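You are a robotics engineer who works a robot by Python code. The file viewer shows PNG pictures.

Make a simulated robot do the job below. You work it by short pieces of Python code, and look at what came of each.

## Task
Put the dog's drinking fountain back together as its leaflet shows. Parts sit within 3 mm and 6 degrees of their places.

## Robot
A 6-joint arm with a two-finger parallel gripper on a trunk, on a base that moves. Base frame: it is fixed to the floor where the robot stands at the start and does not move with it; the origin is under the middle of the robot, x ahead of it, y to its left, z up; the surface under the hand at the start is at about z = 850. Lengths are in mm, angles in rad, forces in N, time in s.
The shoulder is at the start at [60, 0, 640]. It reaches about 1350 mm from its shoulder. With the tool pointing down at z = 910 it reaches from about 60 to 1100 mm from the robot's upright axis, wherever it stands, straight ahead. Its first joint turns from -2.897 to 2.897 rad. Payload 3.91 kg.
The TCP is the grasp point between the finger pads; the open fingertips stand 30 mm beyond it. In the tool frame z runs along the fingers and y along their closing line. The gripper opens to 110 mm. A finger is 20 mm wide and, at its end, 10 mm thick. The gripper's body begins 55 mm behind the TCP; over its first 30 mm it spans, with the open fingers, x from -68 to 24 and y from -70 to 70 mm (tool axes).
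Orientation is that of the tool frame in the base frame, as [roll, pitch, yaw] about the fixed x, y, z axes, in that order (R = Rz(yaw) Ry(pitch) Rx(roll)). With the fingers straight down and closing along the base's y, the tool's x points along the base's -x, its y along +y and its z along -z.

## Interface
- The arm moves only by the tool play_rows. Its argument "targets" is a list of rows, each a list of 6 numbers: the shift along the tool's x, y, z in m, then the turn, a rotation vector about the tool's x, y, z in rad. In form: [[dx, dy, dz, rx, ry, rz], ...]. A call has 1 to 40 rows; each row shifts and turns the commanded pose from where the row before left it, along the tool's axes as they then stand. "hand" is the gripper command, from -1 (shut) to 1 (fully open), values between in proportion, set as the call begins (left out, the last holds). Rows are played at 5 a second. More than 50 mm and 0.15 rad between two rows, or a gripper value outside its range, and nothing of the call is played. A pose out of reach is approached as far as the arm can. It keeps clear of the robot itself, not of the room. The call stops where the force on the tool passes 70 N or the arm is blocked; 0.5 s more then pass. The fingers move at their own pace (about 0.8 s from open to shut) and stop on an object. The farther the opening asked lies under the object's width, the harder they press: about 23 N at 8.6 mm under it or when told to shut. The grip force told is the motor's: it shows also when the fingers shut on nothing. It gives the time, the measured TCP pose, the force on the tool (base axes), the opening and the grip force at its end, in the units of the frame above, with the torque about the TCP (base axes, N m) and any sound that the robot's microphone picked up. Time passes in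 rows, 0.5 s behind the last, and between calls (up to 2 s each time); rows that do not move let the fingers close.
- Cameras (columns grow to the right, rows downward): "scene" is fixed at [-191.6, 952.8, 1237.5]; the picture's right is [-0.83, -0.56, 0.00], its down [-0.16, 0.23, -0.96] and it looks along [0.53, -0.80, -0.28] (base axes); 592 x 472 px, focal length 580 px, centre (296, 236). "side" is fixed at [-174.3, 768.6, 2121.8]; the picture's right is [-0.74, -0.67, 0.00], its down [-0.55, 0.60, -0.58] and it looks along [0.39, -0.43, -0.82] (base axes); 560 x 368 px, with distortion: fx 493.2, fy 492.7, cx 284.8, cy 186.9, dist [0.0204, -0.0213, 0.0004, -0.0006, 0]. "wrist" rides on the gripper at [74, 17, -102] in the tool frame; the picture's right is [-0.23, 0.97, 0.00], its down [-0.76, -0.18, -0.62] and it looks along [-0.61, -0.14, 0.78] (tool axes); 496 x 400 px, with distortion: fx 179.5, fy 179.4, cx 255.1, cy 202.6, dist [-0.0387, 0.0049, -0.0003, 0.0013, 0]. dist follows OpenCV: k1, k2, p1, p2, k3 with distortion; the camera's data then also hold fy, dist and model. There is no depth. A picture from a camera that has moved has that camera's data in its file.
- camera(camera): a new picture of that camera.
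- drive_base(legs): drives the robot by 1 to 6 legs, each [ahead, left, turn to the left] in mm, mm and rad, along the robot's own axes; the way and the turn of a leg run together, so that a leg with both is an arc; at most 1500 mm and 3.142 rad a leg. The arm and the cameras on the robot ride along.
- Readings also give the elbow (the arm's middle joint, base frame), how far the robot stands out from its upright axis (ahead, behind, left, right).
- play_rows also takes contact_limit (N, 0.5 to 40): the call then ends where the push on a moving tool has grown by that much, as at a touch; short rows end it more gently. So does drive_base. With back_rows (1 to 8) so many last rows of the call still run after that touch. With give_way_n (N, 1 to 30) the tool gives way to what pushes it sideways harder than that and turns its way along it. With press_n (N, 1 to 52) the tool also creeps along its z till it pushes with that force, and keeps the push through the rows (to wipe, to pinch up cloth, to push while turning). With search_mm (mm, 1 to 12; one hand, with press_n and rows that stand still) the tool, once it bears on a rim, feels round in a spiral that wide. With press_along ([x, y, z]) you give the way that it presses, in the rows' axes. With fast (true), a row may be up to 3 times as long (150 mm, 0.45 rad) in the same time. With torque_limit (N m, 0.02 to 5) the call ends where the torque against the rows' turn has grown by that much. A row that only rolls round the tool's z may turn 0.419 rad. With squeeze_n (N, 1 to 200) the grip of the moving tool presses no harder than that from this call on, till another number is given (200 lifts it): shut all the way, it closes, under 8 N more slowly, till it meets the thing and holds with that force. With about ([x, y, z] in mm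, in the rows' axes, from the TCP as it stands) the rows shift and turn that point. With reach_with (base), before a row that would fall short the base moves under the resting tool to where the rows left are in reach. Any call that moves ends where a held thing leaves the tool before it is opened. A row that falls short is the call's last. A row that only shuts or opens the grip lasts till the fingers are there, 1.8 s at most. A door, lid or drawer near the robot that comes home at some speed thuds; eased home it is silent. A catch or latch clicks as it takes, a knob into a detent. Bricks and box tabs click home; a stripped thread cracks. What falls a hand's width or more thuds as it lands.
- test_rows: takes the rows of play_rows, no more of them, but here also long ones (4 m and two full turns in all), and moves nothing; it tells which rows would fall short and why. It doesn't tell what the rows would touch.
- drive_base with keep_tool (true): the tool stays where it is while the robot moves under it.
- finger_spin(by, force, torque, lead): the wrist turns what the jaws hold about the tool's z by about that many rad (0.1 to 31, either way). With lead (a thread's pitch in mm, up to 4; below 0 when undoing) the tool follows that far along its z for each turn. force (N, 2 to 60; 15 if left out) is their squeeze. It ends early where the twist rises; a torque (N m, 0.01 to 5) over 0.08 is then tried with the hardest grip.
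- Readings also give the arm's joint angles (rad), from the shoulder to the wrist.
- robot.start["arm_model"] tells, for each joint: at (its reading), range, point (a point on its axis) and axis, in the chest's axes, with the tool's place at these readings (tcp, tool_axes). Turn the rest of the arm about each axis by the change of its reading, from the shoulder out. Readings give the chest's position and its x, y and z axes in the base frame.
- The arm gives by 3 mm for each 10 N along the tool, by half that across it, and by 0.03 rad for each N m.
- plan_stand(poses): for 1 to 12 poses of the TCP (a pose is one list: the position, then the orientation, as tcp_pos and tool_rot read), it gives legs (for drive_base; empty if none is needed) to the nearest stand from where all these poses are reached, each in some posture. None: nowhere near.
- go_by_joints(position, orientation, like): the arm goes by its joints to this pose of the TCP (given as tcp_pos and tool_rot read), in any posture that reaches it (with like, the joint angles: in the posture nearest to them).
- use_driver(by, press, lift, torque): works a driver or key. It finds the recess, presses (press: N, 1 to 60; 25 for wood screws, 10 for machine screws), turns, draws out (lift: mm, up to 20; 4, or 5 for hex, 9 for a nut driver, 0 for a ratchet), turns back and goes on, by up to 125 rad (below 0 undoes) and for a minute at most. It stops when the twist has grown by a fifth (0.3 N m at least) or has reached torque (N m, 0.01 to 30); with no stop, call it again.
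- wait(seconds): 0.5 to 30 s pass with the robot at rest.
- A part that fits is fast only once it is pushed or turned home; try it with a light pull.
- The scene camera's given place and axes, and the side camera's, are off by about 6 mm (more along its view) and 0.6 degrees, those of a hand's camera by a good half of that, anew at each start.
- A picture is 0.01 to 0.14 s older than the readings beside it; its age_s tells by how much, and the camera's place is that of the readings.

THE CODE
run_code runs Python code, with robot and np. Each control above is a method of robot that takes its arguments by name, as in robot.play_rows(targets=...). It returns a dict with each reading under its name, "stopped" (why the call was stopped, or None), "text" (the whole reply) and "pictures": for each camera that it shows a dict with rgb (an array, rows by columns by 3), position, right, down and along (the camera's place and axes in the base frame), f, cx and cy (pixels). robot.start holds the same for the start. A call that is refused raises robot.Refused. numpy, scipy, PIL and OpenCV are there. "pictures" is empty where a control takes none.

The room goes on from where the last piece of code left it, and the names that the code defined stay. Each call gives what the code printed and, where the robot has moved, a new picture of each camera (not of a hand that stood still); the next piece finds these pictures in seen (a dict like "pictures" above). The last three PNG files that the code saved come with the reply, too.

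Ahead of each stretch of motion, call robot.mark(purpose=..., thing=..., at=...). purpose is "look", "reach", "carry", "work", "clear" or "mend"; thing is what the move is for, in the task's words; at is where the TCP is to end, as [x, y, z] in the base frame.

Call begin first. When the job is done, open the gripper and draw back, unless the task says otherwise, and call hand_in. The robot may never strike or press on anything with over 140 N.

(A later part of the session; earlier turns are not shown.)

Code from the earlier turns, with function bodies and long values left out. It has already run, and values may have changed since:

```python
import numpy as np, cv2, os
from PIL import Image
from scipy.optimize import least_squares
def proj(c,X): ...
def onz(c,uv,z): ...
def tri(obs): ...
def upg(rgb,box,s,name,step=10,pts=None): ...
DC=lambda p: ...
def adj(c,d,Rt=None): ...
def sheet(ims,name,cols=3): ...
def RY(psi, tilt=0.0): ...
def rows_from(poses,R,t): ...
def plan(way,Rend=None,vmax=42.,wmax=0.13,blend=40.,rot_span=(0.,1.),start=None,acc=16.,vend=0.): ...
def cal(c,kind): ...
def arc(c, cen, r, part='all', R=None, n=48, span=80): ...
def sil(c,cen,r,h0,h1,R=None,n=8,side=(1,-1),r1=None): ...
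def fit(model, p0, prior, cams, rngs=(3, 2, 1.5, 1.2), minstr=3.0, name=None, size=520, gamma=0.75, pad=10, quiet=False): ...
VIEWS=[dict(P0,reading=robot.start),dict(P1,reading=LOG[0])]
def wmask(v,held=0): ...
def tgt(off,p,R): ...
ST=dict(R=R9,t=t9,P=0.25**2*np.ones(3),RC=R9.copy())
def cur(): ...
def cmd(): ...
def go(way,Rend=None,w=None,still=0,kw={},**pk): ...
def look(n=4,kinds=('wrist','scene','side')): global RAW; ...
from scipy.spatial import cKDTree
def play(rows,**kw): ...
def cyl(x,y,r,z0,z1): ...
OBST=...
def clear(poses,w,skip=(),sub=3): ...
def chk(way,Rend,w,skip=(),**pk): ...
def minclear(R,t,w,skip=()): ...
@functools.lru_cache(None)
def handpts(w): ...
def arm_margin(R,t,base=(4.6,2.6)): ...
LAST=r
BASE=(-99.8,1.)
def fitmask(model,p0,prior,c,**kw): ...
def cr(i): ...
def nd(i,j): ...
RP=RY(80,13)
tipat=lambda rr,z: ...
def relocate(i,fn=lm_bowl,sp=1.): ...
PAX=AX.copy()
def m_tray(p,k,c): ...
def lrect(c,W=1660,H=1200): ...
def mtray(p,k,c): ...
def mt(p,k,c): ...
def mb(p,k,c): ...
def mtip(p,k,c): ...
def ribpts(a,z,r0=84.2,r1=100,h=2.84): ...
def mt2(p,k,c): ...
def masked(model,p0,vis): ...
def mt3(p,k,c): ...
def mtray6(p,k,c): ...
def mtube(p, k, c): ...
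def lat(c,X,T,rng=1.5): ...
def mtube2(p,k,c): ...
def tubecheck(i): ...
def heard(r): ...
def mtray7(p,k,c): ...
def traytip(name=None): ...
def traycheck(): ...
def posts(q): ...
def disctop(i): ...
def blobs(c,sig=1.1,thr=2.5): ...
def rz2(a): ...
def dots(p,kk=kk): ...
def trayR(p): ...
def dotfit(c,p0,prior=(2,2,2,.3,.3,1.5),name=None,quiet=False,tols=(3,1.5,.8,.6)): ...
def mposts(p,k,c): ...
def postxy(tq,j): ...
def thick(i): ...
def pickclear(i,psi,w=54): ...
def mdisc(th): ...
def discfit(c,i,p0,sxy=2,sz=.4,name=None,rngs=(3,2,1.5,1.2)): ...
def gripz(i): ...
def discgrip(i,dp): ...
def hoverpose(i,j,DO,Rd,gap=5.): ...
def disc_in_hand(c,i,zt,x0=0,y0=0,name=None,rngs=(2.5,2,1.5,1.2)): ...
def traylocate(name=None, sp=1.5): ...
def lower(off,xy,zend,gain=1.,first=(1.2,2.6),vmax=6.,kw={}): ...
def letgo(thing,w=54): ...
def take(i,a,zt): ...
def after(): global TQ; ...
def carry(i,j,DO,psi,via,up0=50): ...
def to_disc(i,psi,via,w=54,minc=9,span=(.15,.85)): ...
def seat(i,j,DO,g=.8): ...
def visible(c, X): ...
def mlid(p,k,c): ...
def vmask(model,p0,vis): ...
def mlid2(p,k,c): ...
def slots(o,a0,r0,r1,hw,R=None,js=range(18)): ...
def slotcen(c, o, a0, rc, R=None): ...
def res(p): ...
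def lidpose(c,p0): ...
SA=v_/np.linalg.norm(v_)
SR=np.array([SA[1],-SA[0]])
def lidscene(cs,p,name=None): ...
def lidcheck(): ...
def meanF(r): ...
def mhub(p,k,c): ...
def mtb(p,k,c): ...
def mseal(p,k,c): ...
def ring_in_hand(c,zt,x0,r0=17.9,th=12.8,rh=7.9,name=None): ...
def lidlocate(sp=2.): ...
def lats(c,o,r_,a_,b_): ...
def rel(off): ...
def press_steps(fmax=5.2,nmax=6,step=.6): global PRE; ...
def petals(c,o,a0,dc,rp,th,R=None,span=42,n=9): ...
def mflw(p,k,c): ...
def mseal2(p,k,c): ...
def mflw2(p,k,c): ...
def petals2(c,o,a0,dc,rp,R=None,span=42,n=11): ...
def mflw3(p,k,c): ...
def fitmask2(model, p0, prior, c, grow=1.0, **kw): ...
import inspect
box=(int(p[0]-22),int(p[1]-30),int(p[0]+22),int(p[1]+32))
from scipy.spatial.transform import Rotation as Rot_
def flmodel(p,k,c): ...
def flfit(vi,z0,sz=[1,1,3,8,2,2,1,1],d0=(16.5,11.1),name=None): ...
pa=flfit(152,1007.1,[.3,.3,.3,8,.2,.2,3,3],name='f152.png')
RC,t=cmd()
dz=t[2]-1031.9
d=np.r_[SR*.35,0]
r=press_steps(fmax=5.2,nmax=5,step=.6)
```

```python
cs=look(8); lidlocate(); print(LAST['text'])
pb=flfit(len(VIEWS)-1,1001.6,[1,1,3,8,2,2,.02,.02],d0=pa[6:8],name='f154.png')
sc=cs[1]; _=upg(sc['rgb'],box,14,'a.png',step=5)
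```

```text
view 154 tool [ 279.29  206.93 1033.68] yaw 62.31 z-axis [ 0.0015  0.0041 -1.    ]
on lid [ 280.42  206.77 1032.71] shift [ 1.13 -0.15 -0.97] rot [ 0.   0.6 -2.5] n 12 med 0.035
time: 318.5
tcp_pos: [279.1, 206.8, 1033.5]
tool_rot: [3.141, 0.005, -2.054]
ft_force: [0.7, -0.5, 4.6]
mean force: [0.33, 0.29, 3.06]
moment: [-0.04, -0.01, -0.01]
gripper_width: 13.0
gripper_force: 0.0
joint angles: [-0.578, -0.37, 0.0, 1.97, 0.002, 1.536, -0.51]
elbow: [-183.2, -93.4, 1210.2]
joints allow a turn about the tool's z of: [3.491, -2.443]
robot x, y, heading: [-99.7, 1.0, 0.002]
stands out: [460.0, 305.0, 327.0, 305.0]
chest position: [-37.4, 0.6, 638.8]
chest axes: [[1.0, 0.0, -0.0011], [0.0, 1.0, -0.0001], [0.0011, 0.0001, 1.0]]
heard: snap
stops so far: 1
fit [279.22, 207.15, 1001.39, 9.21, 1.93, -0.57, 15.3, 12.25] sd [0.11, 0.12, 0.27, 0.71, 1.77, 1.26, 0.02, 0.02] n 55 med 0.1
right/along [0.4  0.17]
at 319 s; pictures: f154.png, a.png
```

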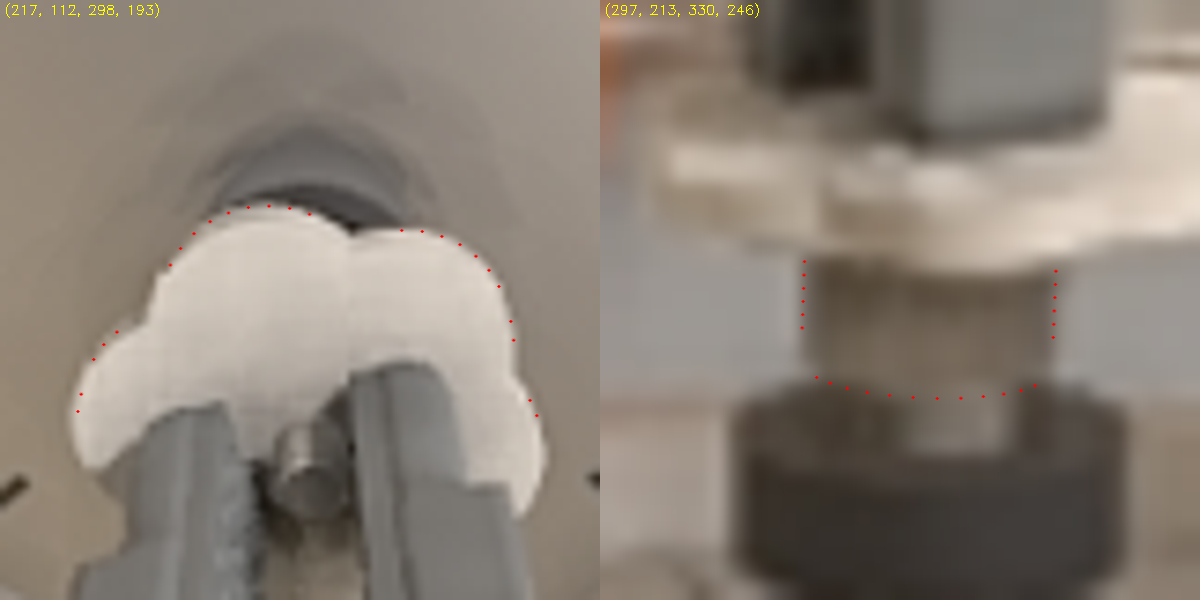

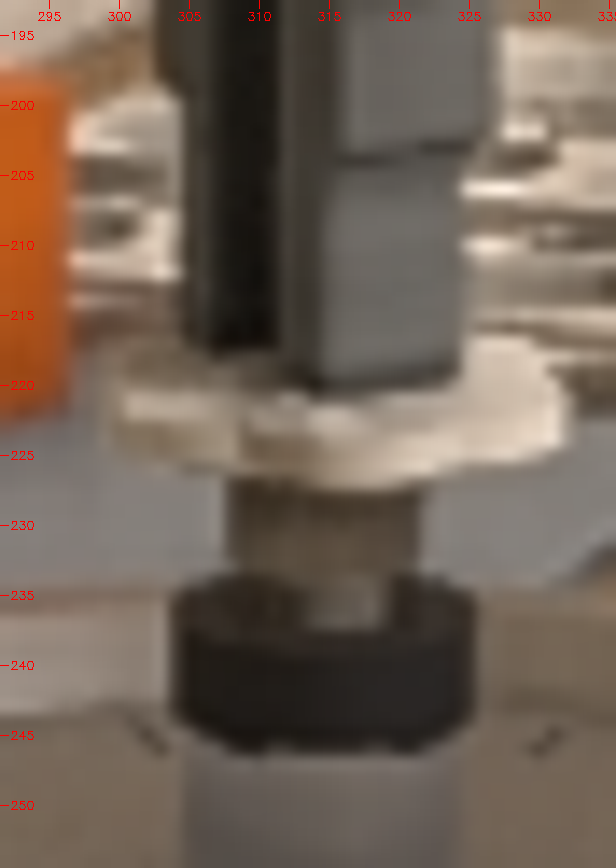

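```python
ST['t'][2]=1031.9
YC=np.array([805.5,-180.3,863.])
res=[]
for i,v in enumerate(VIEWS):
    if 'wrist' not in v: continue
    c=cal(v['wrist'],'wrist'); d=YC-c['position']
    if d@c['along']<=0: continue
    u=proj(c,YC[None])[0]
    if 5<u[0]<491 and 5<u[1]<395 and (d@c['along'])/np.linalg.norm(d)>.45:
        m=wmask(v)
        if m[int(u[1]),int(u[0])]>0: res.append((round(np.linalg.norm(d)),i,np.round(u).tolist()))
res.sort(); print(res[:20])
ims=[]
for d,i,u in res[:6]:
    c=cal(VIEWS[i]['wrist'],'wrist'); b=(int(u[0]-25),int(u[1]-25),int(u[0]+25),int(u[1]+25)); ims.append(upg(c['rgb'],b,8,None))
for k in ('scene','side'):
    c=cal(VIEWS[-1][k],k); u=proj(c,YC[None])[0]; b=(int(u[0]-25),int(u[1]-25),int(u[0]+25),int(u[1]+25)); ims.append(upg(c['rgb'],b,8,None))
sheet(ims,'a.png',4)
```

```text
[(192, 35, [307.0, 172.0]), (203, 26, [128.0, 169.0]), (227, 25, [144.0, 152.0]), (262, 32, [293.0, 154.0]), (264, 1, [257.0, 209.0]), (276, 33, [224.0, 151.0]), (518, 130, [15.0, 285.0]), (518, 131, [15.0, 285.0]), (721, 5, [68.0, 320.0]), (722, 6, [69.0, 320.0]), (722, 23, [68.0, 319.0]), (722, 24, [68.0, 319.0]), (723, 16, [69.0, 317.0]), (723, 17, [70.0, 317.0]), (723, 18, [69.0, 318.0]), (724, 10, [71.0, 314.0]), (724, 11, [71.0, 314.0]), (724, 22, [71.0, 315.0]), (725, 7, [73.0, 311.0]), (725, 8, [71.0, 313.0])]
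at 319 s; pictures: a.png
```

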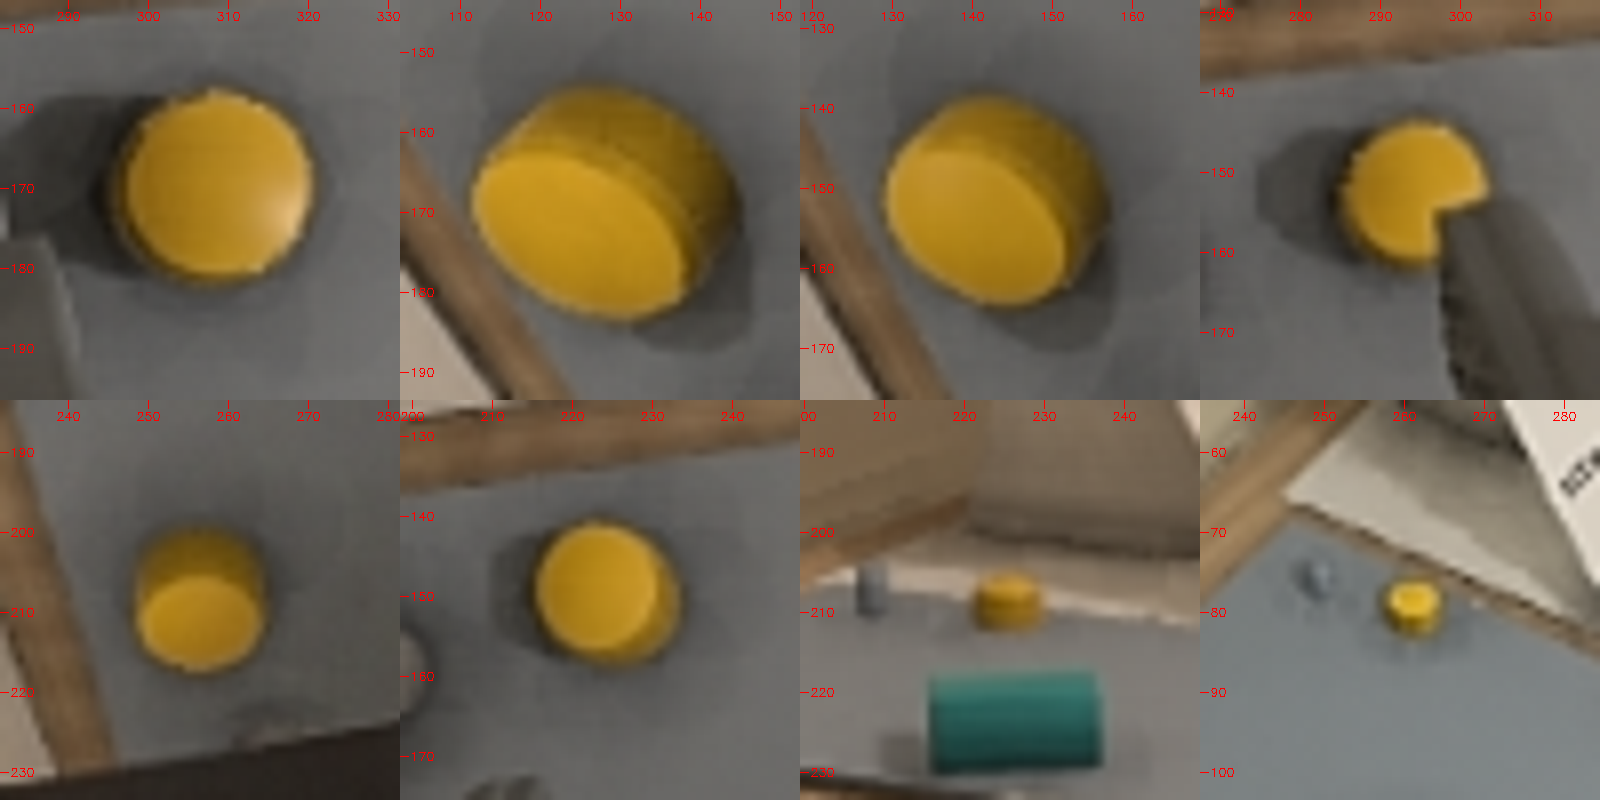

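```python
vis=[35,26,25,32,1,33]
cams=[cal(VIEWS[i]['wrist'],'wrist') for i in vis]
def ycm(p,k,c):
    o=np.array([p[0],p[1],0.]); 
    return [arc(c,o+[0,0,p[3]],p[2],'far'), sil(c,o,p[2],858.5,p[3]-2,n=5), arc(c,o+[0,0,p[4]],p[2],'near',span=70)]
p0=[805.,-180.3,11.5,869,856.4]
pY=fit(masked(ycm,p0,vis),p0,[3,3,2,3,1],cams,name='a.png',size=400)
for i,c in zip(vis,cams):
    q=fit(masked(ycm,pY,[i]),pY,[3,3,.02,.02,.02],[c]); 
gp=tri([cal(VIEWS[-1]['scene'],'scene'),cal(VIEWS[-1]['side'],'side')],[(208,204.5),(248.5,74.5)]) if False else None
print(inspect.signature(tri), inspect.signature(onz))
Image.fromarray(np.hstack([cv2.resize(VIEWS[i]['wrist']['rgb'],None,fx=1.5,fy=1.5) for i in (35,1)])).save('b.png')
print({k:(np.round(v.min(0)).tolist(),np.round(v.max(0)).tolist()) for k,v in OBST.items()})
```

```text
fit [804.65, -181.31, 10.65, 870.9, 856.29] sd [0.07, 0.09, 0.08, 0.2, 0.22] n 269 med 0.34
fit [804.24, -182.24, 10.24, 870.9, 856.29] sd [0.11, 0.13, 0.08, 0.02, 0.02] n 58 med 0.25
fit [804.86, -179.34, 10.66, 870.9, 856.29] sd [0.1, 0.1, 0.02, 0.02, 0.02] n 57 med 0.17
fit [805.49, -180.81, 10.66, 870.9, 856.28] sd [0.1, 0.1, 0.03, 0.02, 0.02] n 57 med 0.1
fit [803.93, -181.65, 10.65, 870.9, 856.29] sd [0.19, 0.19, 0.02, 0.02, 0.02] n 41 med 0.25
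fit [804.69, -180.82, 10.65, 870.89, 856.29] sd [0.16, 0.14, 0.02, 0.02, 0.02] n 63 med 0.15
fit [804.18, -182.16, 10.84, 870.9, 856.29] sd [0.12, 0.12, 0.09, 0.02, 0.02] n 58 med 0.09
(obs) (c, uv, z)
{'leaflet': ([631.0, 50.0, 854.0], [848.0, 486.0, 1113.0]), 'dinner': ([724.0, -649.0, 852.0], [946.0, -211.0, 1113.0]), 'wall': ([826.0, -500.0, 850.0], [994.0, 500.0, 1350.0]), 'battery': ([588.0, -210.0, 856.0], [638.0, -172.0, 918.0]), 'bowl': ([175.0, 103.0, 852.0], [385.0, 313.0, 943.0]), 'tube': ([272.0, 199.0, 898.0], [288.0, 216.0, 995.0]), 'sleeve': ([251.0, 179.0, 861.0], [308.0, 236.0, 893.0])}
at 319 s; pictures: a.png, b.png
```

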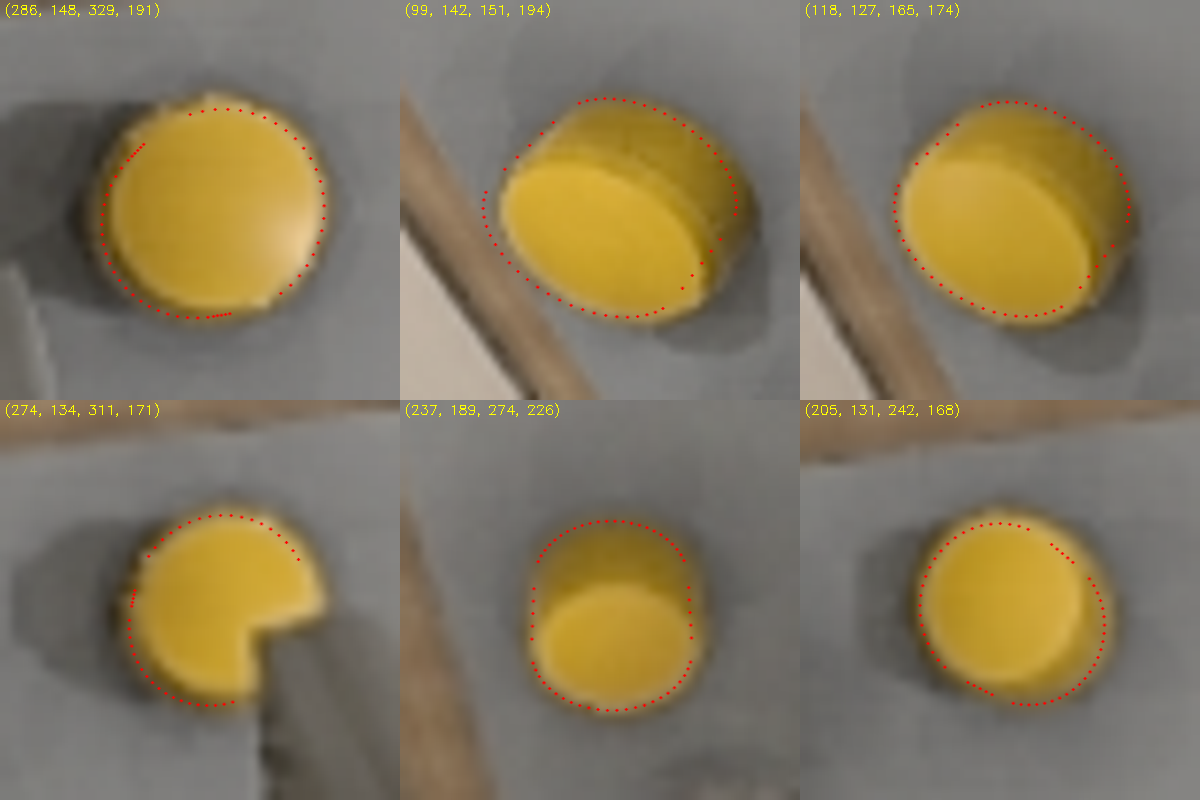

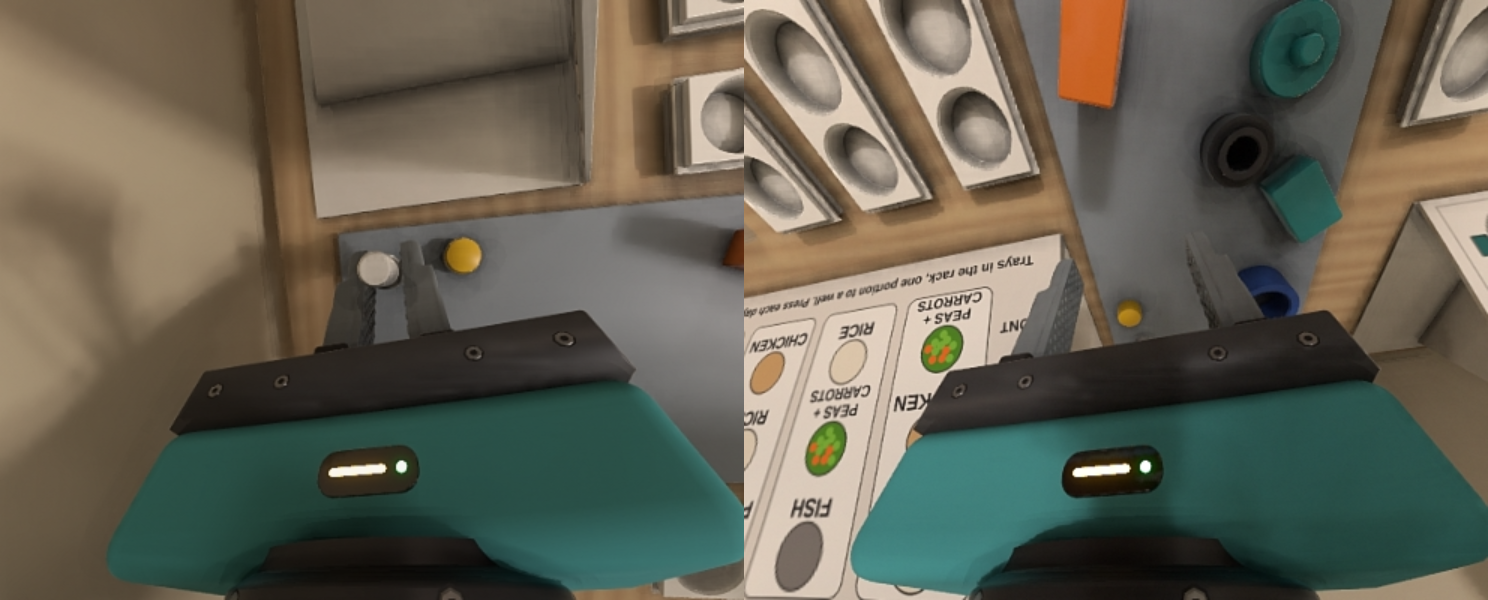

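```python
R35,t35=VIEWS[35]['tool']; print(np.round(R35,3),np.round(t35,1))
s_=cal(VIEWS[-1]['scene'],'scene'); d_=cal(VIEWS[-1]['side'],'side')
PEG=onz(d_,(248.7,77.5),856.4); print('peg',PEG, onz(s_,(208,210),856.4))
TR={k:cKDTree(v) for k,v in OBST.items()}
YC=np.array([804.8,-181.,856.4])
for tilt in (0,5,10,15,20,25,30):
    row=[]
    for psi in range(-170,180,10):
        R=RY(psi,tilt); low=10*abs(np.sin(np.radians(tilt)))
        tip=YC+[0,0,2.+low]; t=tip-R[:,2]*30
        o=minclear(R,t,34); m=min([v[0] for v in o.values()]+[80])
        zl=min((Q@R.T+t)[:,2].min() for hn,Q in handpts(34).items() if 'finger' not in hn)
        if m>=5 and zl>862: row.append((psi,m,int(zl)))
    print(tilt,row)
```

```text
@functools.lru_cache(None)
[[ 0.217 -0.965  0.146]
 [-0.798 -0.262 -0.542]
 [ 0.562  0.001 -0.827]] [ 847.2 -157.1  922.4]
peg [[ 851.0946014  -162.40516796  856.4       ]] [[ 856.65566628 -168.3125851   856.4       ]]
0 []
5 []
10 []
15 []
20 []
25 []
30 []
at 319 s; pictures: none, as the robot has not moved
```

```python
OBST['peg']=cyl(852.5,-164,5,856,880)
TR={k:cKDTree(v) for k,v in OBST.items()}
for tilt in (-20,-10,0,5,10,15,20,25,30):
    row=[]
    for psi in range(-170,180,10):
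        R=RY(psi,tilt); low=10*abs(np.sin(np.radians(tilt)))
        tip=YC+[0,0,2.+low]; t=tip-R[:,2]*30
        o=minclear(R,t,34); m=min([v[0] for v in o.values()]+[80])
        zl=min((Q@R.T+t)[:,2].min() for hn,Q in handpts(34).items() if 'fing' not in hn)
        if m>=6 and zl>862: row.append((psi,m,int(zl),min(o,key=lambda k:o[k][0])+'/'+min(o.values())[1]))
    print(tilt,row)
D=OBST['dinner']; print(D[D[:,1]>-240][::4][:30].round())
```

```text
-20 []
-10 []
0 []
5 [(50, 6, 914, 'dinner/wrist'), (60, 9, 914, 'dinner/wrist'), (70, 6, 914, 'dinner/cam')]
10 [(50, 8, 905, 'wall/housing'), (60, 12, 905, 'dinner/cam'), (70, 6, 905, 'dinner/cam')]
15 [(60, 15, 896, 'dinner/cam'), (70, 9, 896, 'dinner/cam')]
20 [(60, 12, 886, 'wall/housing'), (70, 12, 886, 'dinner/cam'), (80, 7, 886, 'dinner/cam')]
25 [(60, 8, 877, 'wall/housing'), (70, 9, 877, 'peg/fing'), (80, 9, 877, 'peg/fing')]
30 [(70, 8, 867, 'peg/fing'), (80, 8, 867, 'peg/fing'), (90, 13, 867, 'dinner/cam'), (100, 12, 867, 'dinner/cam'), (110, 12, 867, 'dinner/cam'), (120, 11, 867, 'dinner/cam'), (130, 9, 867, 'dinner/cam')]
[[ 724. -235.  855.]
 [ 728. -234.  862.]
 [ 732. -234.  869.]
 [ 736. -233.  875.]
 [ 740. -232.  882.]
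 [ 744. -240.  886.]
 [ 746. -232.  893.]
 [ 749. -235.  896.]
 [ 752. -239.  900.]
 [ 754. -230.  906.]
 [ 757. -234.  910.]
 [ 760. -237.  913.]
 [ 762. -229.  920.]
 [ 765. -232.  924.]
 [ 768. -236.  927.]
 [ 770. -236.  931.]
 [ 772. -235.  934.]
 [ 774. -235.  937.]
 [ 776. -235.  941.]
 [ 778. -234.  944.]
 [ 780. -234.  948.]
 [ 782. -234.  951.]
 [ 784. -233.  955.]
 [ 786. -233.  958.]
 [ 788. -233.  962.]
 [ 790. -233.  965.]
 [ 792. -232.  968.]
 [ 793. -228.  972.]
 [ 794. -224.  975.]
 [ 797. -239.  975.]]
at 319 s; pictures: none, as the robot has not moved
```

```python
OBST['flower']=np.vstack([cyl(PAX[0],PAX[1],28,996,1002),cyl(PAX[0],PAX[1],11,975,1016),cyl(PAX[0],PAX[1],108,940,946)])
TR={k:cKDTree(v) for k,v in OBST.items()}
for psi,tilt in ((60,12),(60,13),(60,14),(60,15),(62,15),(58,14),(64,16)):
    R=RY(psi,tilt); low=10*abs(np.sin(np.radians(tilt)))
    zt=856.4+2+low; tip=np.r_[YC[:2],865.]+R[:,2]*(865-zt)/abs(R[2,2]); t=tip-R[:,2]*30
    print(psi,tilt,np.round(t,1),minclear(R,t,34),arm_margin(R,t,BASE))
RYC=RY(60,14); low=10*np.sin(np.radians(14)); zt=856.4+2+low
YOFF=np.array([0,0,30-(865-zt)/abs(RYC[2,2])])   # cap axis point at z=865 in tool axes
TYC=tgt(YOFF,np.r_[YC[:2],865.],RYC); print(YOFF,TYC)
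RC,t=cmd()
pre=TYC-RYC[:,2]*42
way=[t+[0,0,30],np.array([330,175,1075.]),np.array([760,-80,1040.]),pre+[0,22,45],pre]
chk(way,RYC,34,rot_span=(.15,.8))
poses=plan([TYC],RYC,start=(RYC,pre)); print(clear(poses,34))
```

```text
60 12 [ 807.4 -176.4  889.8] {'dinner': (13, 'cam'), 'peg': (20, 'fing'), 'wall': (20, 'housing')} (0.523, 30.8)
60 13 [ 807.7 -176.   889.9] {'dinner': (14, 'cam'), 'peg': (20, 'fing'), 'wall': (19, 'housing')} (0.526, 29.8)
60 14 [ 807.9 -175.6  889.9] {'dinner': (14, 'cam'), 'peg': (19, 'fing'), 'wall': (18, 'housing')} (0.529, 28.9)
60 15 [ 808.1 -175.2  890. ] {'dinner': (15, 'cam'), 'peg': (19, 'fing'), 'wall': (17, 'housing')} (0.532, 27.9)
62 15 [ 807.9 -175.1  890. ] {'dinner': (14, 'cam'), 'peg': (18, 'fing'), 'wall': (20, 'housing')} (0.528, 28.9)
58 14 [ 808.1 -175.7  889.9] {'dinner': (16, 'cam'), 'peg': (20, 'fing'), 'wall': (15, 'housing')} (0.532, 27.9)
64 16 [ 807.9 -174.6  890. ] {'dinner': (13, 'cam'), 'peg': (17, 'fing'), 'wall': (23, 'housing')} (0.526, 29.1)
[ 0.          0.         25.69123007] [ 807.90763554 -175.61741735  889.92809074]
20 rows; every row is in reach {'tube': (20, 'fing', [280, 207, 1043]), 'flower': (4, 'fing', [285, 204, 1050]), 'leaflet': (33, 'housing', [750, -76, 1038]), 'wall': (11, 'housing', [813, -162, 941]), 'dinner': (31, 'cam', [813, -167, 931]), 'peg': (25, 'fing', [813, -167, 931])}
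{'dinner': (14, 'cam', [808, -176, 890]), 'peg': (19, 'fing', [808, -176, 890]), 'wall': (13, 'housing', [812, -169, 921])}
at 319 s; pictures: scene, wrist, side
```

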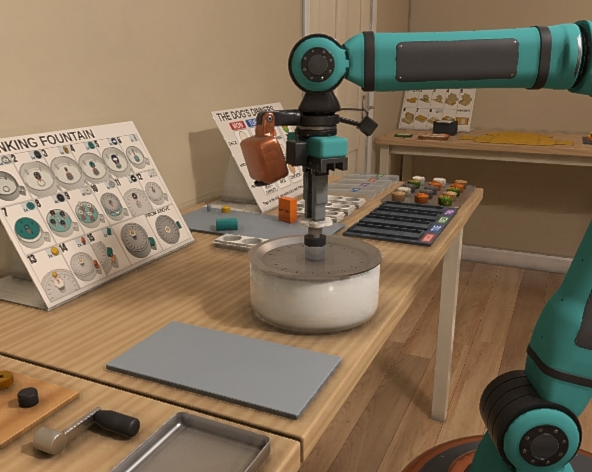

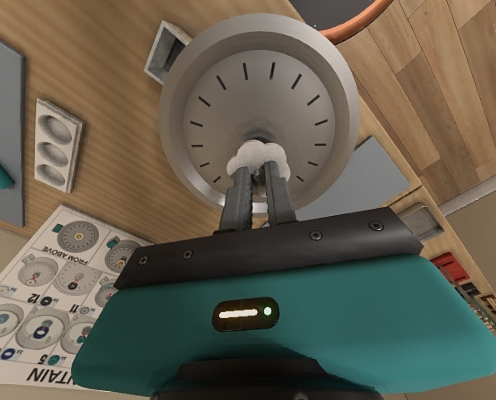

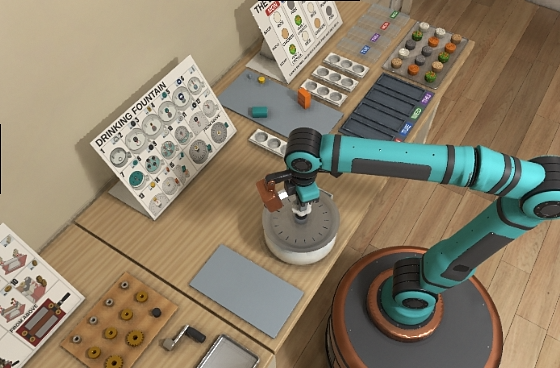

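```python
def overlay(c,Xs,s=2):
    im=cv2.resize(c['rgb'],None,fx=s,fy=s,interpolation=cv2.INTER_CUBIC)
    for X,col in Xs:
        X=X[((X-c['position'])@c['along'])/np.linalg.norm(X-c['position'],axis=1)>.35]
        for u in proj(c,X): cv2.circle(im,(int((u[0]+.5)*s),int((u[1]+.5)*s)),1,col,-1)
    return im
ys=np.linspace(-400,300,90); WL=np.c_[915-.168*(ys+29),ys,850+0*ys]
ED=np.linspace([724,-235,855],[874,-211,1113],40)
ims=[overlay(cal(VIEWS[i]['wrist'],'wrist'),[(WL,(255,0,0)),(ED,(0,255,0))],1.6) for i in (35,26,33,1)]
sheet(ims,'a.png',2)
for dx in (0,-6,-12,-18):
    print(dx,[(dy,min(v[0] for v in minclear(RYC,TYC+[dx,dy,35],34).values())) for dy in (0,5,10,15,20)])
```

```text
Traceback (most recent call last):
  File "code195", line 9, in <module>
    ims=[overlay(cal(VIEWS[i]['wrist'],'wrist'),[(WL,(255,0,0)),(ED,(0,255,0))],1.6) for i in (35,26,33,1)]
                 ~~~^^^^^^^^^^^^^^^^^^^^^^^^^^^
  File "code11", line 41, in cal
    def cal(c,kind): return adj(c,D[{'scene':0,'side':1,'wrist':2}[kind]])
                            ~~~^^^^^^^^^^^^^^^^^^^^^^^^^^^^^^^^^^^^^^^^^^^
  File "code6", line 44, in adj
    R2=Rot.from_rotvec(d[3:6]).as_matrix()@R   # correction in camera axes
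       ~~~~~~~~~~~~~~~^^^^^^^^
ValueError: Expected `rot_vec` to have shape (3,) or (N, 3), got (0,)
at 319 s; pictures: none, as the robot has not moved
```

```python
def unadj(raw,c):
    f=lambda q:np.r_[adj(raw,q)['position']-c['position'],1000*(adj(raw,q)['right']-c['right']),1000*(adj(raw,q)['down']-c['down']),1000*(adj(raw,q)['along']-c['along'])]
    s=least_squares(f,np.zeros(6),xtol=1e-14,ftol=1e-14); print(np.abs(s.fun).max()); return s.x
Dn=np.array([unadj(VIEWS[-1]['scene'],s_),unadj(VIEWS[-1]['side'],d_),unadj(VIEWS[35]['wrist'],cams[0])]); print(Dn)
print(unadj(VIEWS[26]['wrist'],cams[1]), s_['f'],VIEWS[-1]['scene']['f'],cams[0]['f'],VIEWS[35]['wrist']['f'])
import types
used={}
for n_,f_ in list(globals().items()):
    f_=getattr(f_,'__wrapped__',f_)
    if isinstance(f_,types.FunctionType) and f_.__globals__ is globals():
        st_=[f_.__code__]
        while st_:
            co_=st_.pop()
            for g_ in co_.co_names:
                if g_ in globals() and not isinstance(globals()[g_],(types.FunctionType,types.ModuleType,type)): used.setdefault(g_,set()).add(n_)
            st_+=[x for x in co_.co_consts if isinstance(x,types.CodeType)]
print({k_:sorted(v_)[:4] for k_,v_ in used.items()})
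```

```text
2.9558577807620168e-12
2.0122570276726037e-11
1.2960299500264227e-11
[[-2.39442903 -0.37207741 -7.43443617  0.00701407  0.00448691  0.00256435]
 [-4.66208974  2.960086    7.97994712  0.0017302  -0.0022407  -0.00343161]
 [-1.28825977  1.81773612 -3.35044337  0.00281516  0.00058109 -0.00296952]]
1.318767317570746e-11
[-1.28825977  1.81773612 -3.35044337  0.00281516  0.00058109 -0.00296952] 580.2 580.2 179.5 179.5
{'T': ['_play0', 'adj', 'arc', 'big_bundle'], 'x': ['bundle', 'dotfit', 'fit', 'fitcirc_px'], 'RD': ['RY'], 'ST': ['_play0', 'cmd', 'cur', 'insert'], 'r_': ['arm_margin', 'big_bundle', 'bundle', 'carry'], 'LAST': ['_play0', 'fitmask2', 'look', 'play'], 'robot': ['_play0', 'carry', 'chk', 'letgo'], 'CT': ['nominal'], 'RCN': ['setpose', 'tool_of'], 'PCN': ['setpose', 'tool_of'], 'OBS': ['big_bundle', 'bundle'], 'FR': ['bundle'], 'D': ['big_bundle', 'bundle', 'cal', 'gfit'], 'XP': ['big_bundle', 'bundle', 'planes'], 'KN': ['big_bundle', 'bundle'], 'pi': ['arc', 'go_about'], 'RAW': ['intool', 'look'], 'VIEWS': ['addframe', 'big_bundle', 'cr', 'fingfn'], 'GM': ['fitmask2', 'wmask'], 'P0': ['big_bundle'], 'DV': ['big_bundle'], 'PTS': ['big_bundle'], 'FRM': ['addframe', 'gcam', 'gfit'], 'gp': ['addframe'], 'TERMS': ['gfit', 'gshow', 'term'], 'BLK': ['carry', 'disctop', 'fn', 'gripz'], 'G': ['gfit', 'gshow', 'lm_bowl', 'mb'], 'GP': ['gfit'], 'ZM': ['m_blue', 'm_cov', 'm_imp', 'm_r2'], 'LOG': ['_play0'], 'SPH': ['handpts'], 'handpts': ['clear', 'minclear'], 'OBST': ['clear'], 'TR': ['minclear'], 'PAX': ['after', 'flfit', 'lidcheck', 'lidscene'], 'u': ['tipat'], 'RP': ['tipat'], 'TLf': ['lrect'], 'TRf': ['lrect'], 'BLf': ['lrect'], 'OFF': ['traycheck', 'traytip'], 'sg': ['dots'], 'GA': ['dots'], 'DOT': ['dotfit', 'traylocate'], 'PV': ['mposts'], 'vis': ['mposts'],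 'LEFT': ['pickclear', 'take'], 'TQ': ['after', 'carry', 'hoverpose', 'seat'], 'SR': ['flfit', 'lidcheck', 'lidscene', 'rel'], 'SA': ['flfit', 'lidcheck', 'rel'], 'lp': ['mhub'], 'LID': ['lidlocate'], 'HELD': ['lidlocate'], 'PRE': ['press_steps']}
at 319 s; pictures: none, as the robot has not moved
```

```python
D=Dn.copy(); D_BACKUP=Dn.copy()
ims=[overlay(cal(VIEWS[i]['wrist'],'wrist'),[(WL,(255,0,0)),(ED,(0,255,0))],1.6) for i in (35,26,33,1)]
sheet(ims,'a.png',2)
for dx in (0,-6,-12,-18):
    print(dx,[(dy,min(v[0] for v in minclear(RYC,TYC+[dx,dy,35],34).values())) for dy in (0,5,10,15,20)])
```

```text
0 [(0, 18), (5, 17), (10, 16), (15, 15), (20, 15)]
-6 [(0, 23), (5, 23), (10, 22), (15, 21), (20, 20)]
-12 [(0, 20), (5, 24), (10, 28), (15, 27), (20, 26)]
-18 [(0, 17), (5, 22), (10, 27), (15, 31), (20, 32)]
at 319 s; pictures: a.png
```

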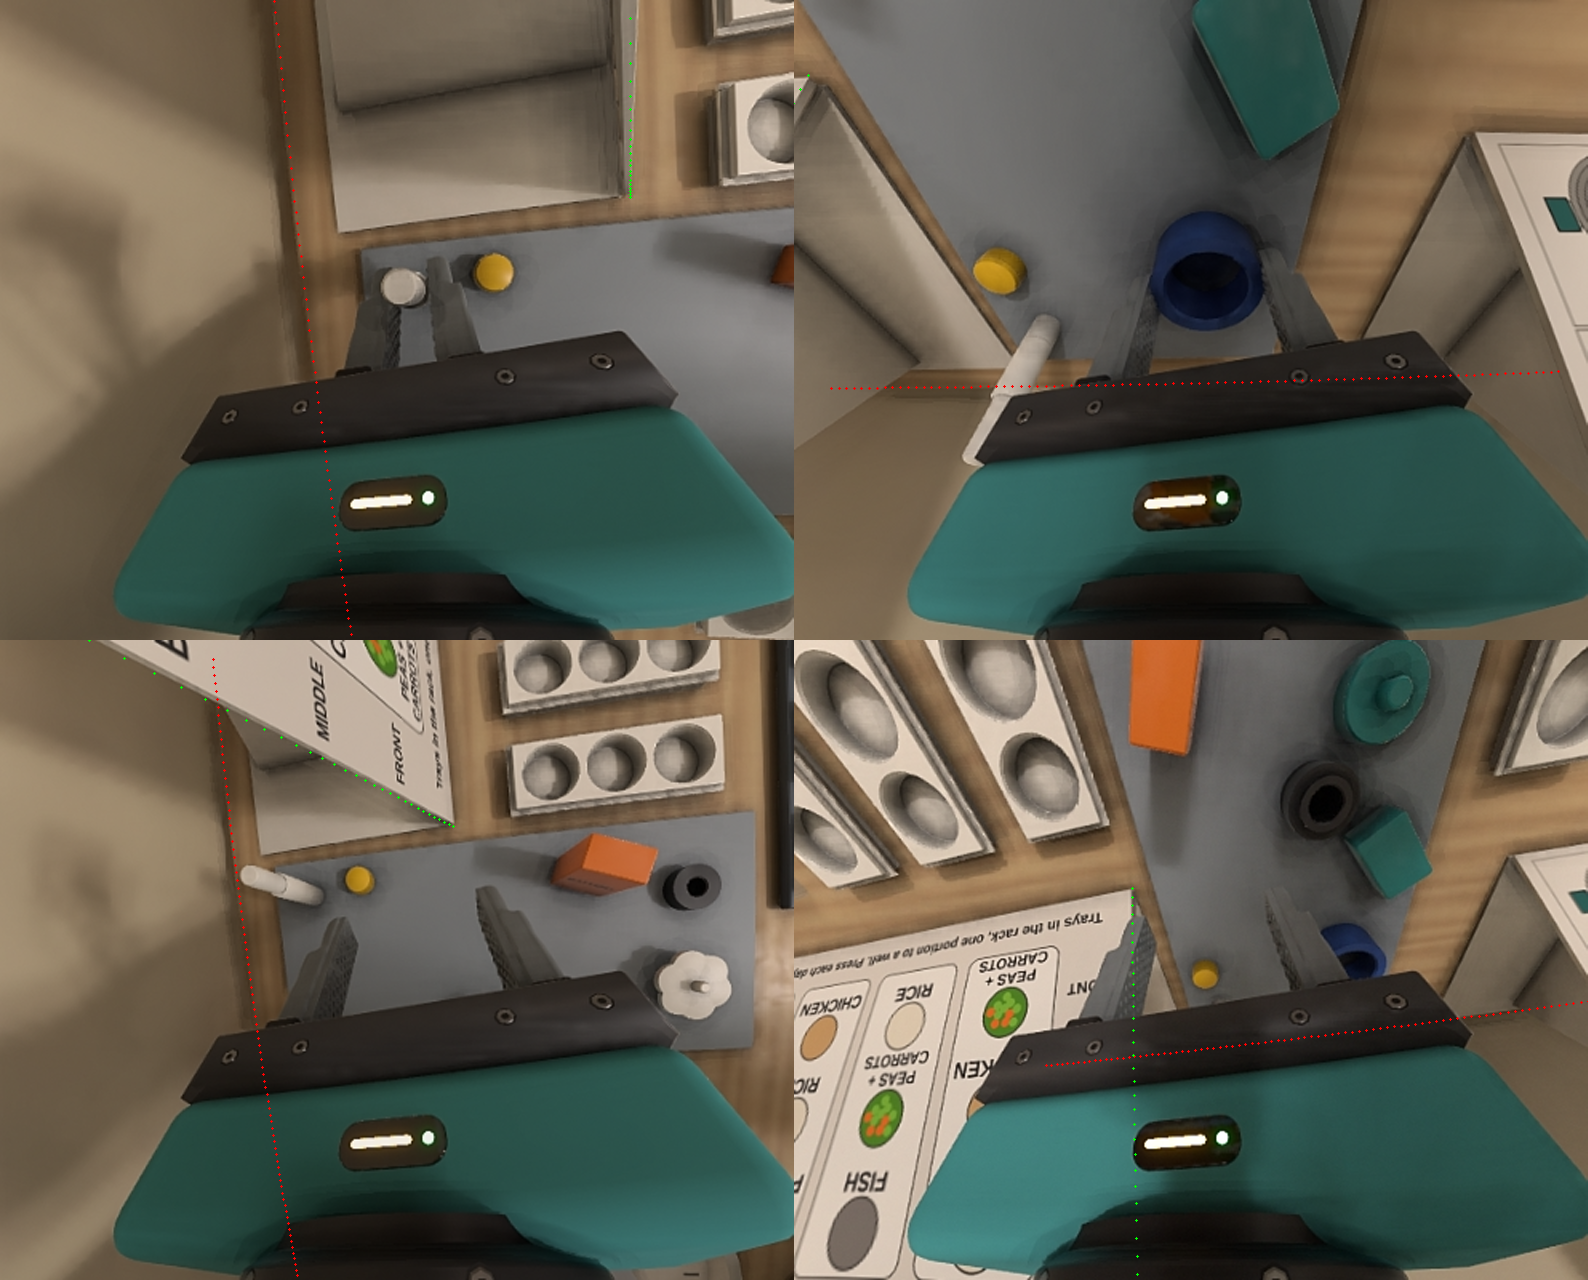

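```python
RC,t=cmd()
robot.mark(purpose='clear',thing='white flower',at=[float(t[0]),float(t[1]),float(t[2]+26)])
r=play(rows_from([(RC,t+[0,0,3]),(RC,t+[0,0,11]),(RC,t+[0,0,26])],RC,t)); print(heard(r))
cs=look(8); lidlocate()
pre=TYC+[-7,6,26]
RC,t=cmd()
way=[np.array([330,178,1072.]),np.array([720,-80,1030.]),pre+[-18,18,38],pre]
chk(way,RYC,36,rot_span=(.1,.8))
sc=cs[1]; _=upg(sc['rgb'],(292,190,338,250),14,'a.png',step=5)
```

```text
t 319.6 pos [278.8, 207.7, 1059.1] rot [3.141, 0.005, -2.054] F [-1.5, -0.4, 1.2] M [0.0, 0.03, -0.01] w 13.0 gf 0.0 stop None
    ["joints allow a turn about the tool's z of: [3.491, -2.443]", 'stops so far: 1']
    est [ 279.41  207.45 1059.06] innov [-1.4  0.9  1.2] rot err mrad [-0.1 -6.2  3.1]
[]
view 155 tool [ 279.41  207.45 1059.06] yaw 62.26 z-axis [ 0.0024  0.0057 -1.    ]
on lid [ 280.11  207.08 1058.23] shift [ 0.7  -0.38 -0.83] rot [ 0.   0.6 -1.7] n 12 med 0.034
19 rows; every row is in reach {'tube': (36, 'fing', [289, 202, 1061]), 'flower': (15, 'fing', [289, 202, 1061]), 'leaflet': (48, 'housing', [720, -83, 1023]), 'wall': (24, 'housing', [801, -170, 916]), 'dinner': (29, 'body', [797, -165, 925]), 'peg': (27, 'fing', [801, -170, 916])}
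at 320 s; pictures: scene, wrist, side, a.png
```

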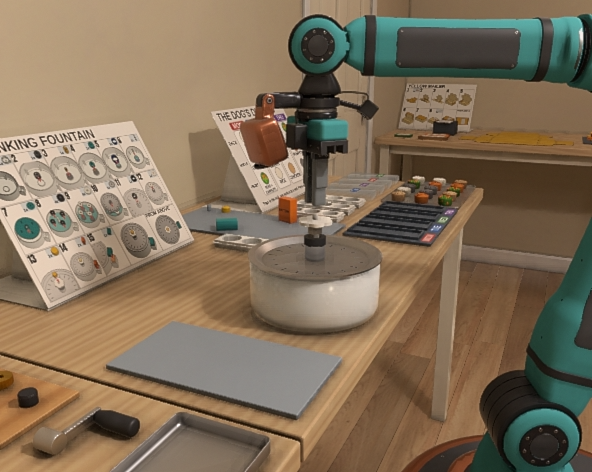

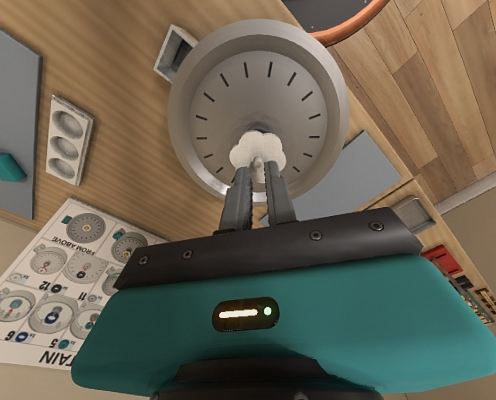

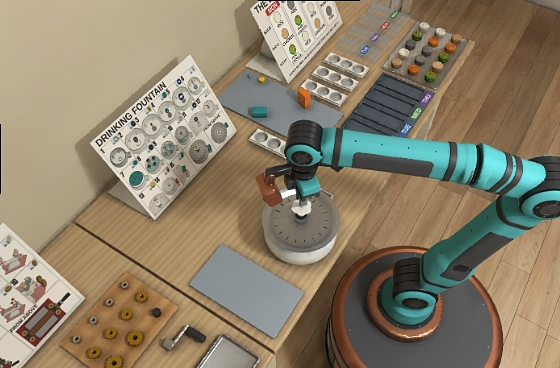

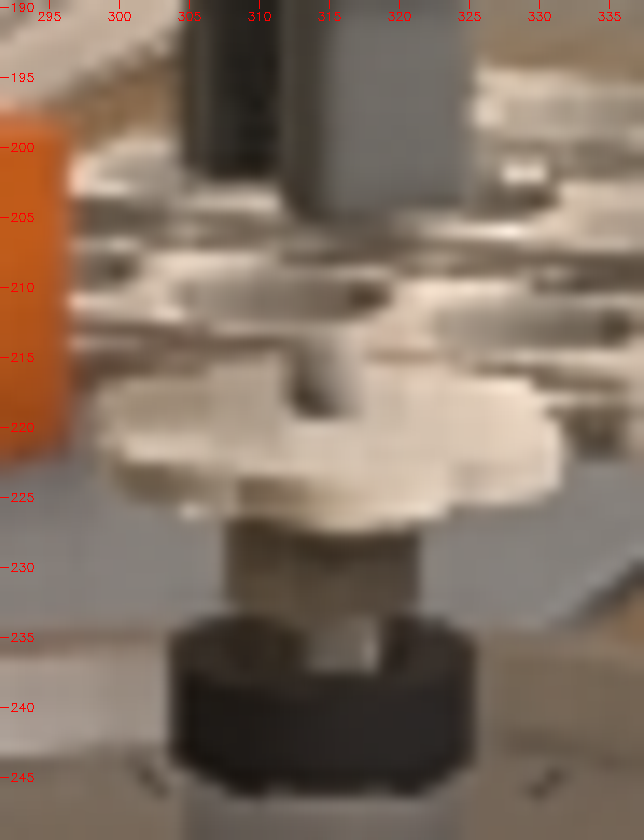

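```python
pFL=flfit(len(VIEWS)-1,1001.6,[1,1,3,8,2,2,.02,.02],d0=pa[6:8])
robot.mark(purpose='reach',thing='yellow cap',at=[float(x) for x in TYC])
r=go(way,RYC,w=36,rot_span=(.1,.8)); print(heard(r))
cs=look(8)
```

```text
fit [279.48, 207.5, 1002.0, 9.45, -1.51, -1.29, 15.31, 12.26] sd [0.12, 0.13, 0.32, 0.64, 1.07, 0.93, 0.02, 0.02] n 65 med 0.1
right/along [-0.01  0.02]
t 324.5 pos [799.2, -170.8, 916.4] rot [-3.141, -0.248, -2.094] F [-0.2, 0.6, -0.2] M [0.05, 0.0, 0.02] w 35.8 gf 0.0 stop None
    ["joints allow a turn about the tool's z of: [4.189, -1.745]", 'stops so far: 1']
    est [ 798.73 -170.63  916.99] innov [-2.2 -1.   1.1] rot err mrad [ 0.7  2.  -0.3]
[]
view 156 tool [ 798.73 -170.63  916.99] yaw 60.03 z-axis [-0.1213 -0.2115 -0.9698]
at 324 s; pictures: scene, wrist, side
```

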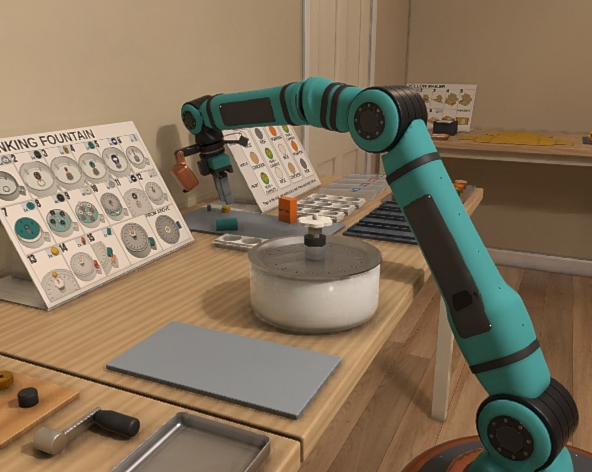

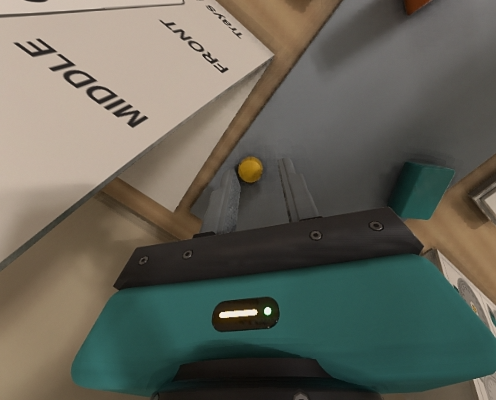

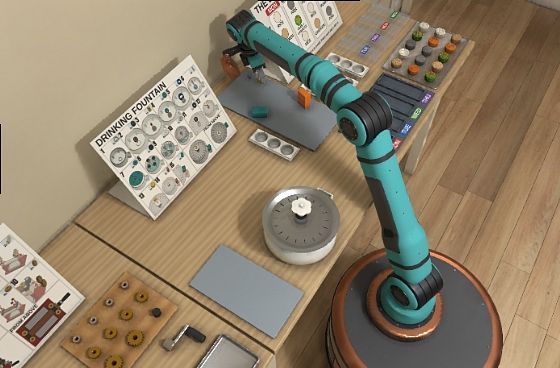

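```python
def chroma(c,w=(1,0,-1),g=1.3,b=40):
    c=dict(c); im=c['rgb'].astype(float)@np.array(w,float); im=np.clip(im*g+b,0,255).astype(np.uint8); c['rgb']=np.dstack([im]*3); return c
w156=cs[0]
_=upg(w156['rgb'],(225,145,300,200),12,'a.png',step=5)
def hullm(c,o,rings,R=None,n=60):
    # outline of a body of revolution: rings = [(r,h),...]
    R=np.eye(3) if R is None else R; a=np.linspace(0,2*np.pi,180,endpoint=False)
    P=np.vstack([np.array(o)+np.c_[r*np.cos(a),r*np.sin(a),0*a+h]@R.T for r,h in rings]); U=proj(c,P); cen=U.mean(0)
    th=np.linspace(0,2*np.pi,n,endpoint=False); N=np.c_[np.cos(th),np.sin(th)]
    return (U@N.T).max(0),N
def hullfit(c,ringf,p0,prior,okf=None,n=48,name=None,Rm=None,rng=2.):
    # support-function fit: edge offsets measured normal to the outline
    p=np.array(p0,float); a=np.linspace(0,2*np.pi,360,endpoint=False); R=np.eye(3) if Rm is None else Rm
    def model(q,k,cc,idx=[None]):
        o,rings=ringf(q); P=np.vstack([np.array(o)+np.c_[r*np.cos(a),r*np.sin(a),0*a+h]@R.T for r,h in rings]); T=np.vstack([np.c_[-np.sin(a),np.cos(a),0*a]@R.T for r,h in rings])
        if idx[0] is None:
            U=proj(cc,P); th=np.linspace(0,2*np.pi,n,endpoint=False); ii=(U@np.c_[np.cos(th),np.sin(th)].T).argmax(0)
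            if okf is not None: ii=ii[okf(U[ii])]
            idx[0]=ii
        return [(P[idx[0]],T[idx[0]])]
    return fit(model,p,prior,[c],name=name,size=600)
yr=lambda q:([q[0],q[1],q[2]],[(q[3],0.),(q[3],q[4]-2),(q[3]-1.5,q[4])])
q=hullfit(chroma(w156),yr,[804.8,-181,856.4,11.5,14],[4,4,.05,2,1],okf=lambda U:U[:,0]>238.5,name='b.png')
```

```text
fit [803.14, -180.76, 856.4, 11.19, 14.68] sd [0.23, 0.12, 0.05, 0.18, 1.26] n 44 med 0.08
at 324 s; pictures: a.png, b.png
```

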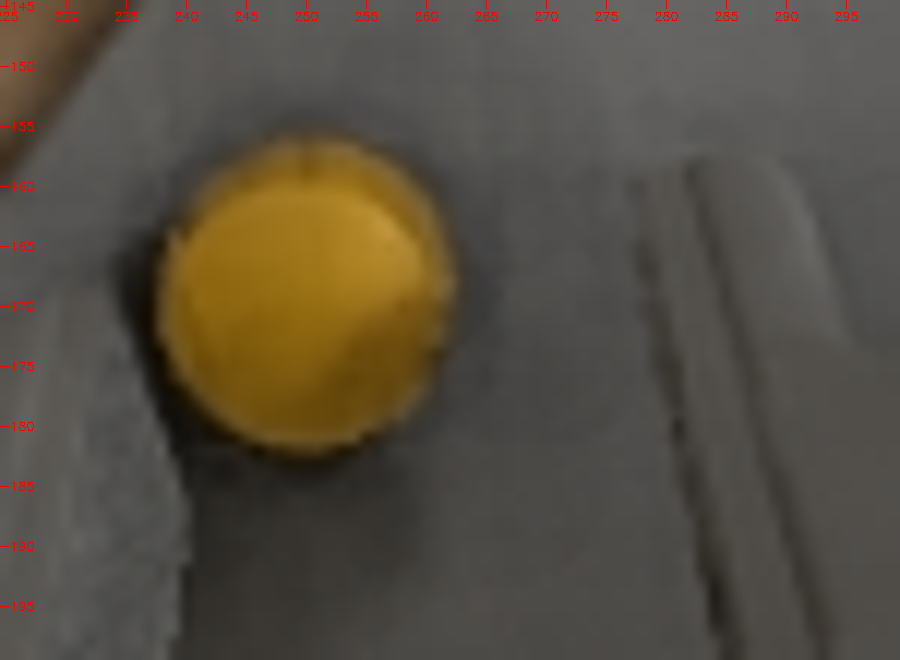

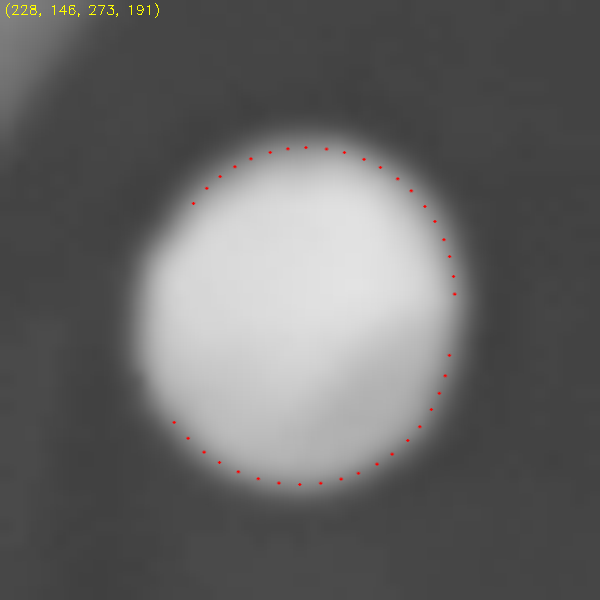

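```python
for i in (26,25):
    hullfit(chroma(cal(VIEWS[i]['wrist'],'wrist')),yr,[805,-180,856.4,11.5,14],[4,4,.05,2,3])
YC=np.array([q[0],q[1],856.4])
zt=856.4+2.6+10*np.sin(np.radians(14))
YOFF=np.array([0,0,30-(865.5-zt)/abs(RYC[2,2])]); TYC=tgt(YOFF,np.r_[YC[:2],865.5],RYC); print(YOFF,TYC)
RC,t=cmd(); dd=TYC-t
poses=[(RYC,t+dd*[.45,.45,.15]),(RYC,t+dd*[.9,.9,.42]),(RYC,t+dd*[1,1,.72]),(RYC,t+dd*[1,1,.92]),(RYC,TYC)]
print(clear(poses,36))
r=play(rows_from(poses,RC,t),contact_limit=6); print(heard(r))
cs=look(8)
q=hullfit(chroma(cs[0]),yr,[YC[0],YC[1],856.4,11.2,14],[4,4,.05,2,.3],name='b.png')
R,t=cur(); print('cap in tool',np.round(R.T@(np.array([q[0],q[1],865.5])-t),2))
```

```text
fit [805.28, -179.66, 856.4, 11.34, 14.83] sd [0.19, 0.18, 0.05, 0.12, 0.35] n 52 med 0.12
fit [806.14, -181.27, 856.4, 11.64, 14.13] sd [0.35, 0.22, 0.05, 0.23, 0.73] n 53 med 0.17
[ 0.          0.         25.79429144] [ 806.25635637 -175.35117818  890.52809074]
{'dinner': (16, 'cam', [806, -175, 892]), 'peg': (20, 'fing', [806, -175, 891]), 'wall': (19, 'housing', [806, -175, 898])}
t 326.2 pos [806.7, -174.4, 890.7] rot [3.14, -0.248, -2.094] F [0.8, 0.5, 0.3] M [-0.01, 0.01, 0.0] w 35.8 gf 0.1 stop None
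    ["joints allow a turn about the tool's z of: [4.189, -1.745]", 'stops so far: 1']
    est [ 806.13 -175.22  890.45] innov [-0.2  0.2 -0.1] rot err mrad [-0.   3.4  0.2]
[]
view 157 tool [ 806.13 -175.22  890.45] yaw 59.99 z-axis [-0.1226 -0.2123 -0.9695]
fit [802.81, -180.51, 856.4, 11.22, 14.17] sd [0.11, 0.09, 0.05, 0.08, 0.44] n 52 med 0.07
cap in tool [-0.07  0.22 25.72]
at 326 s; pictures: scene, wrist, side, b.png
```

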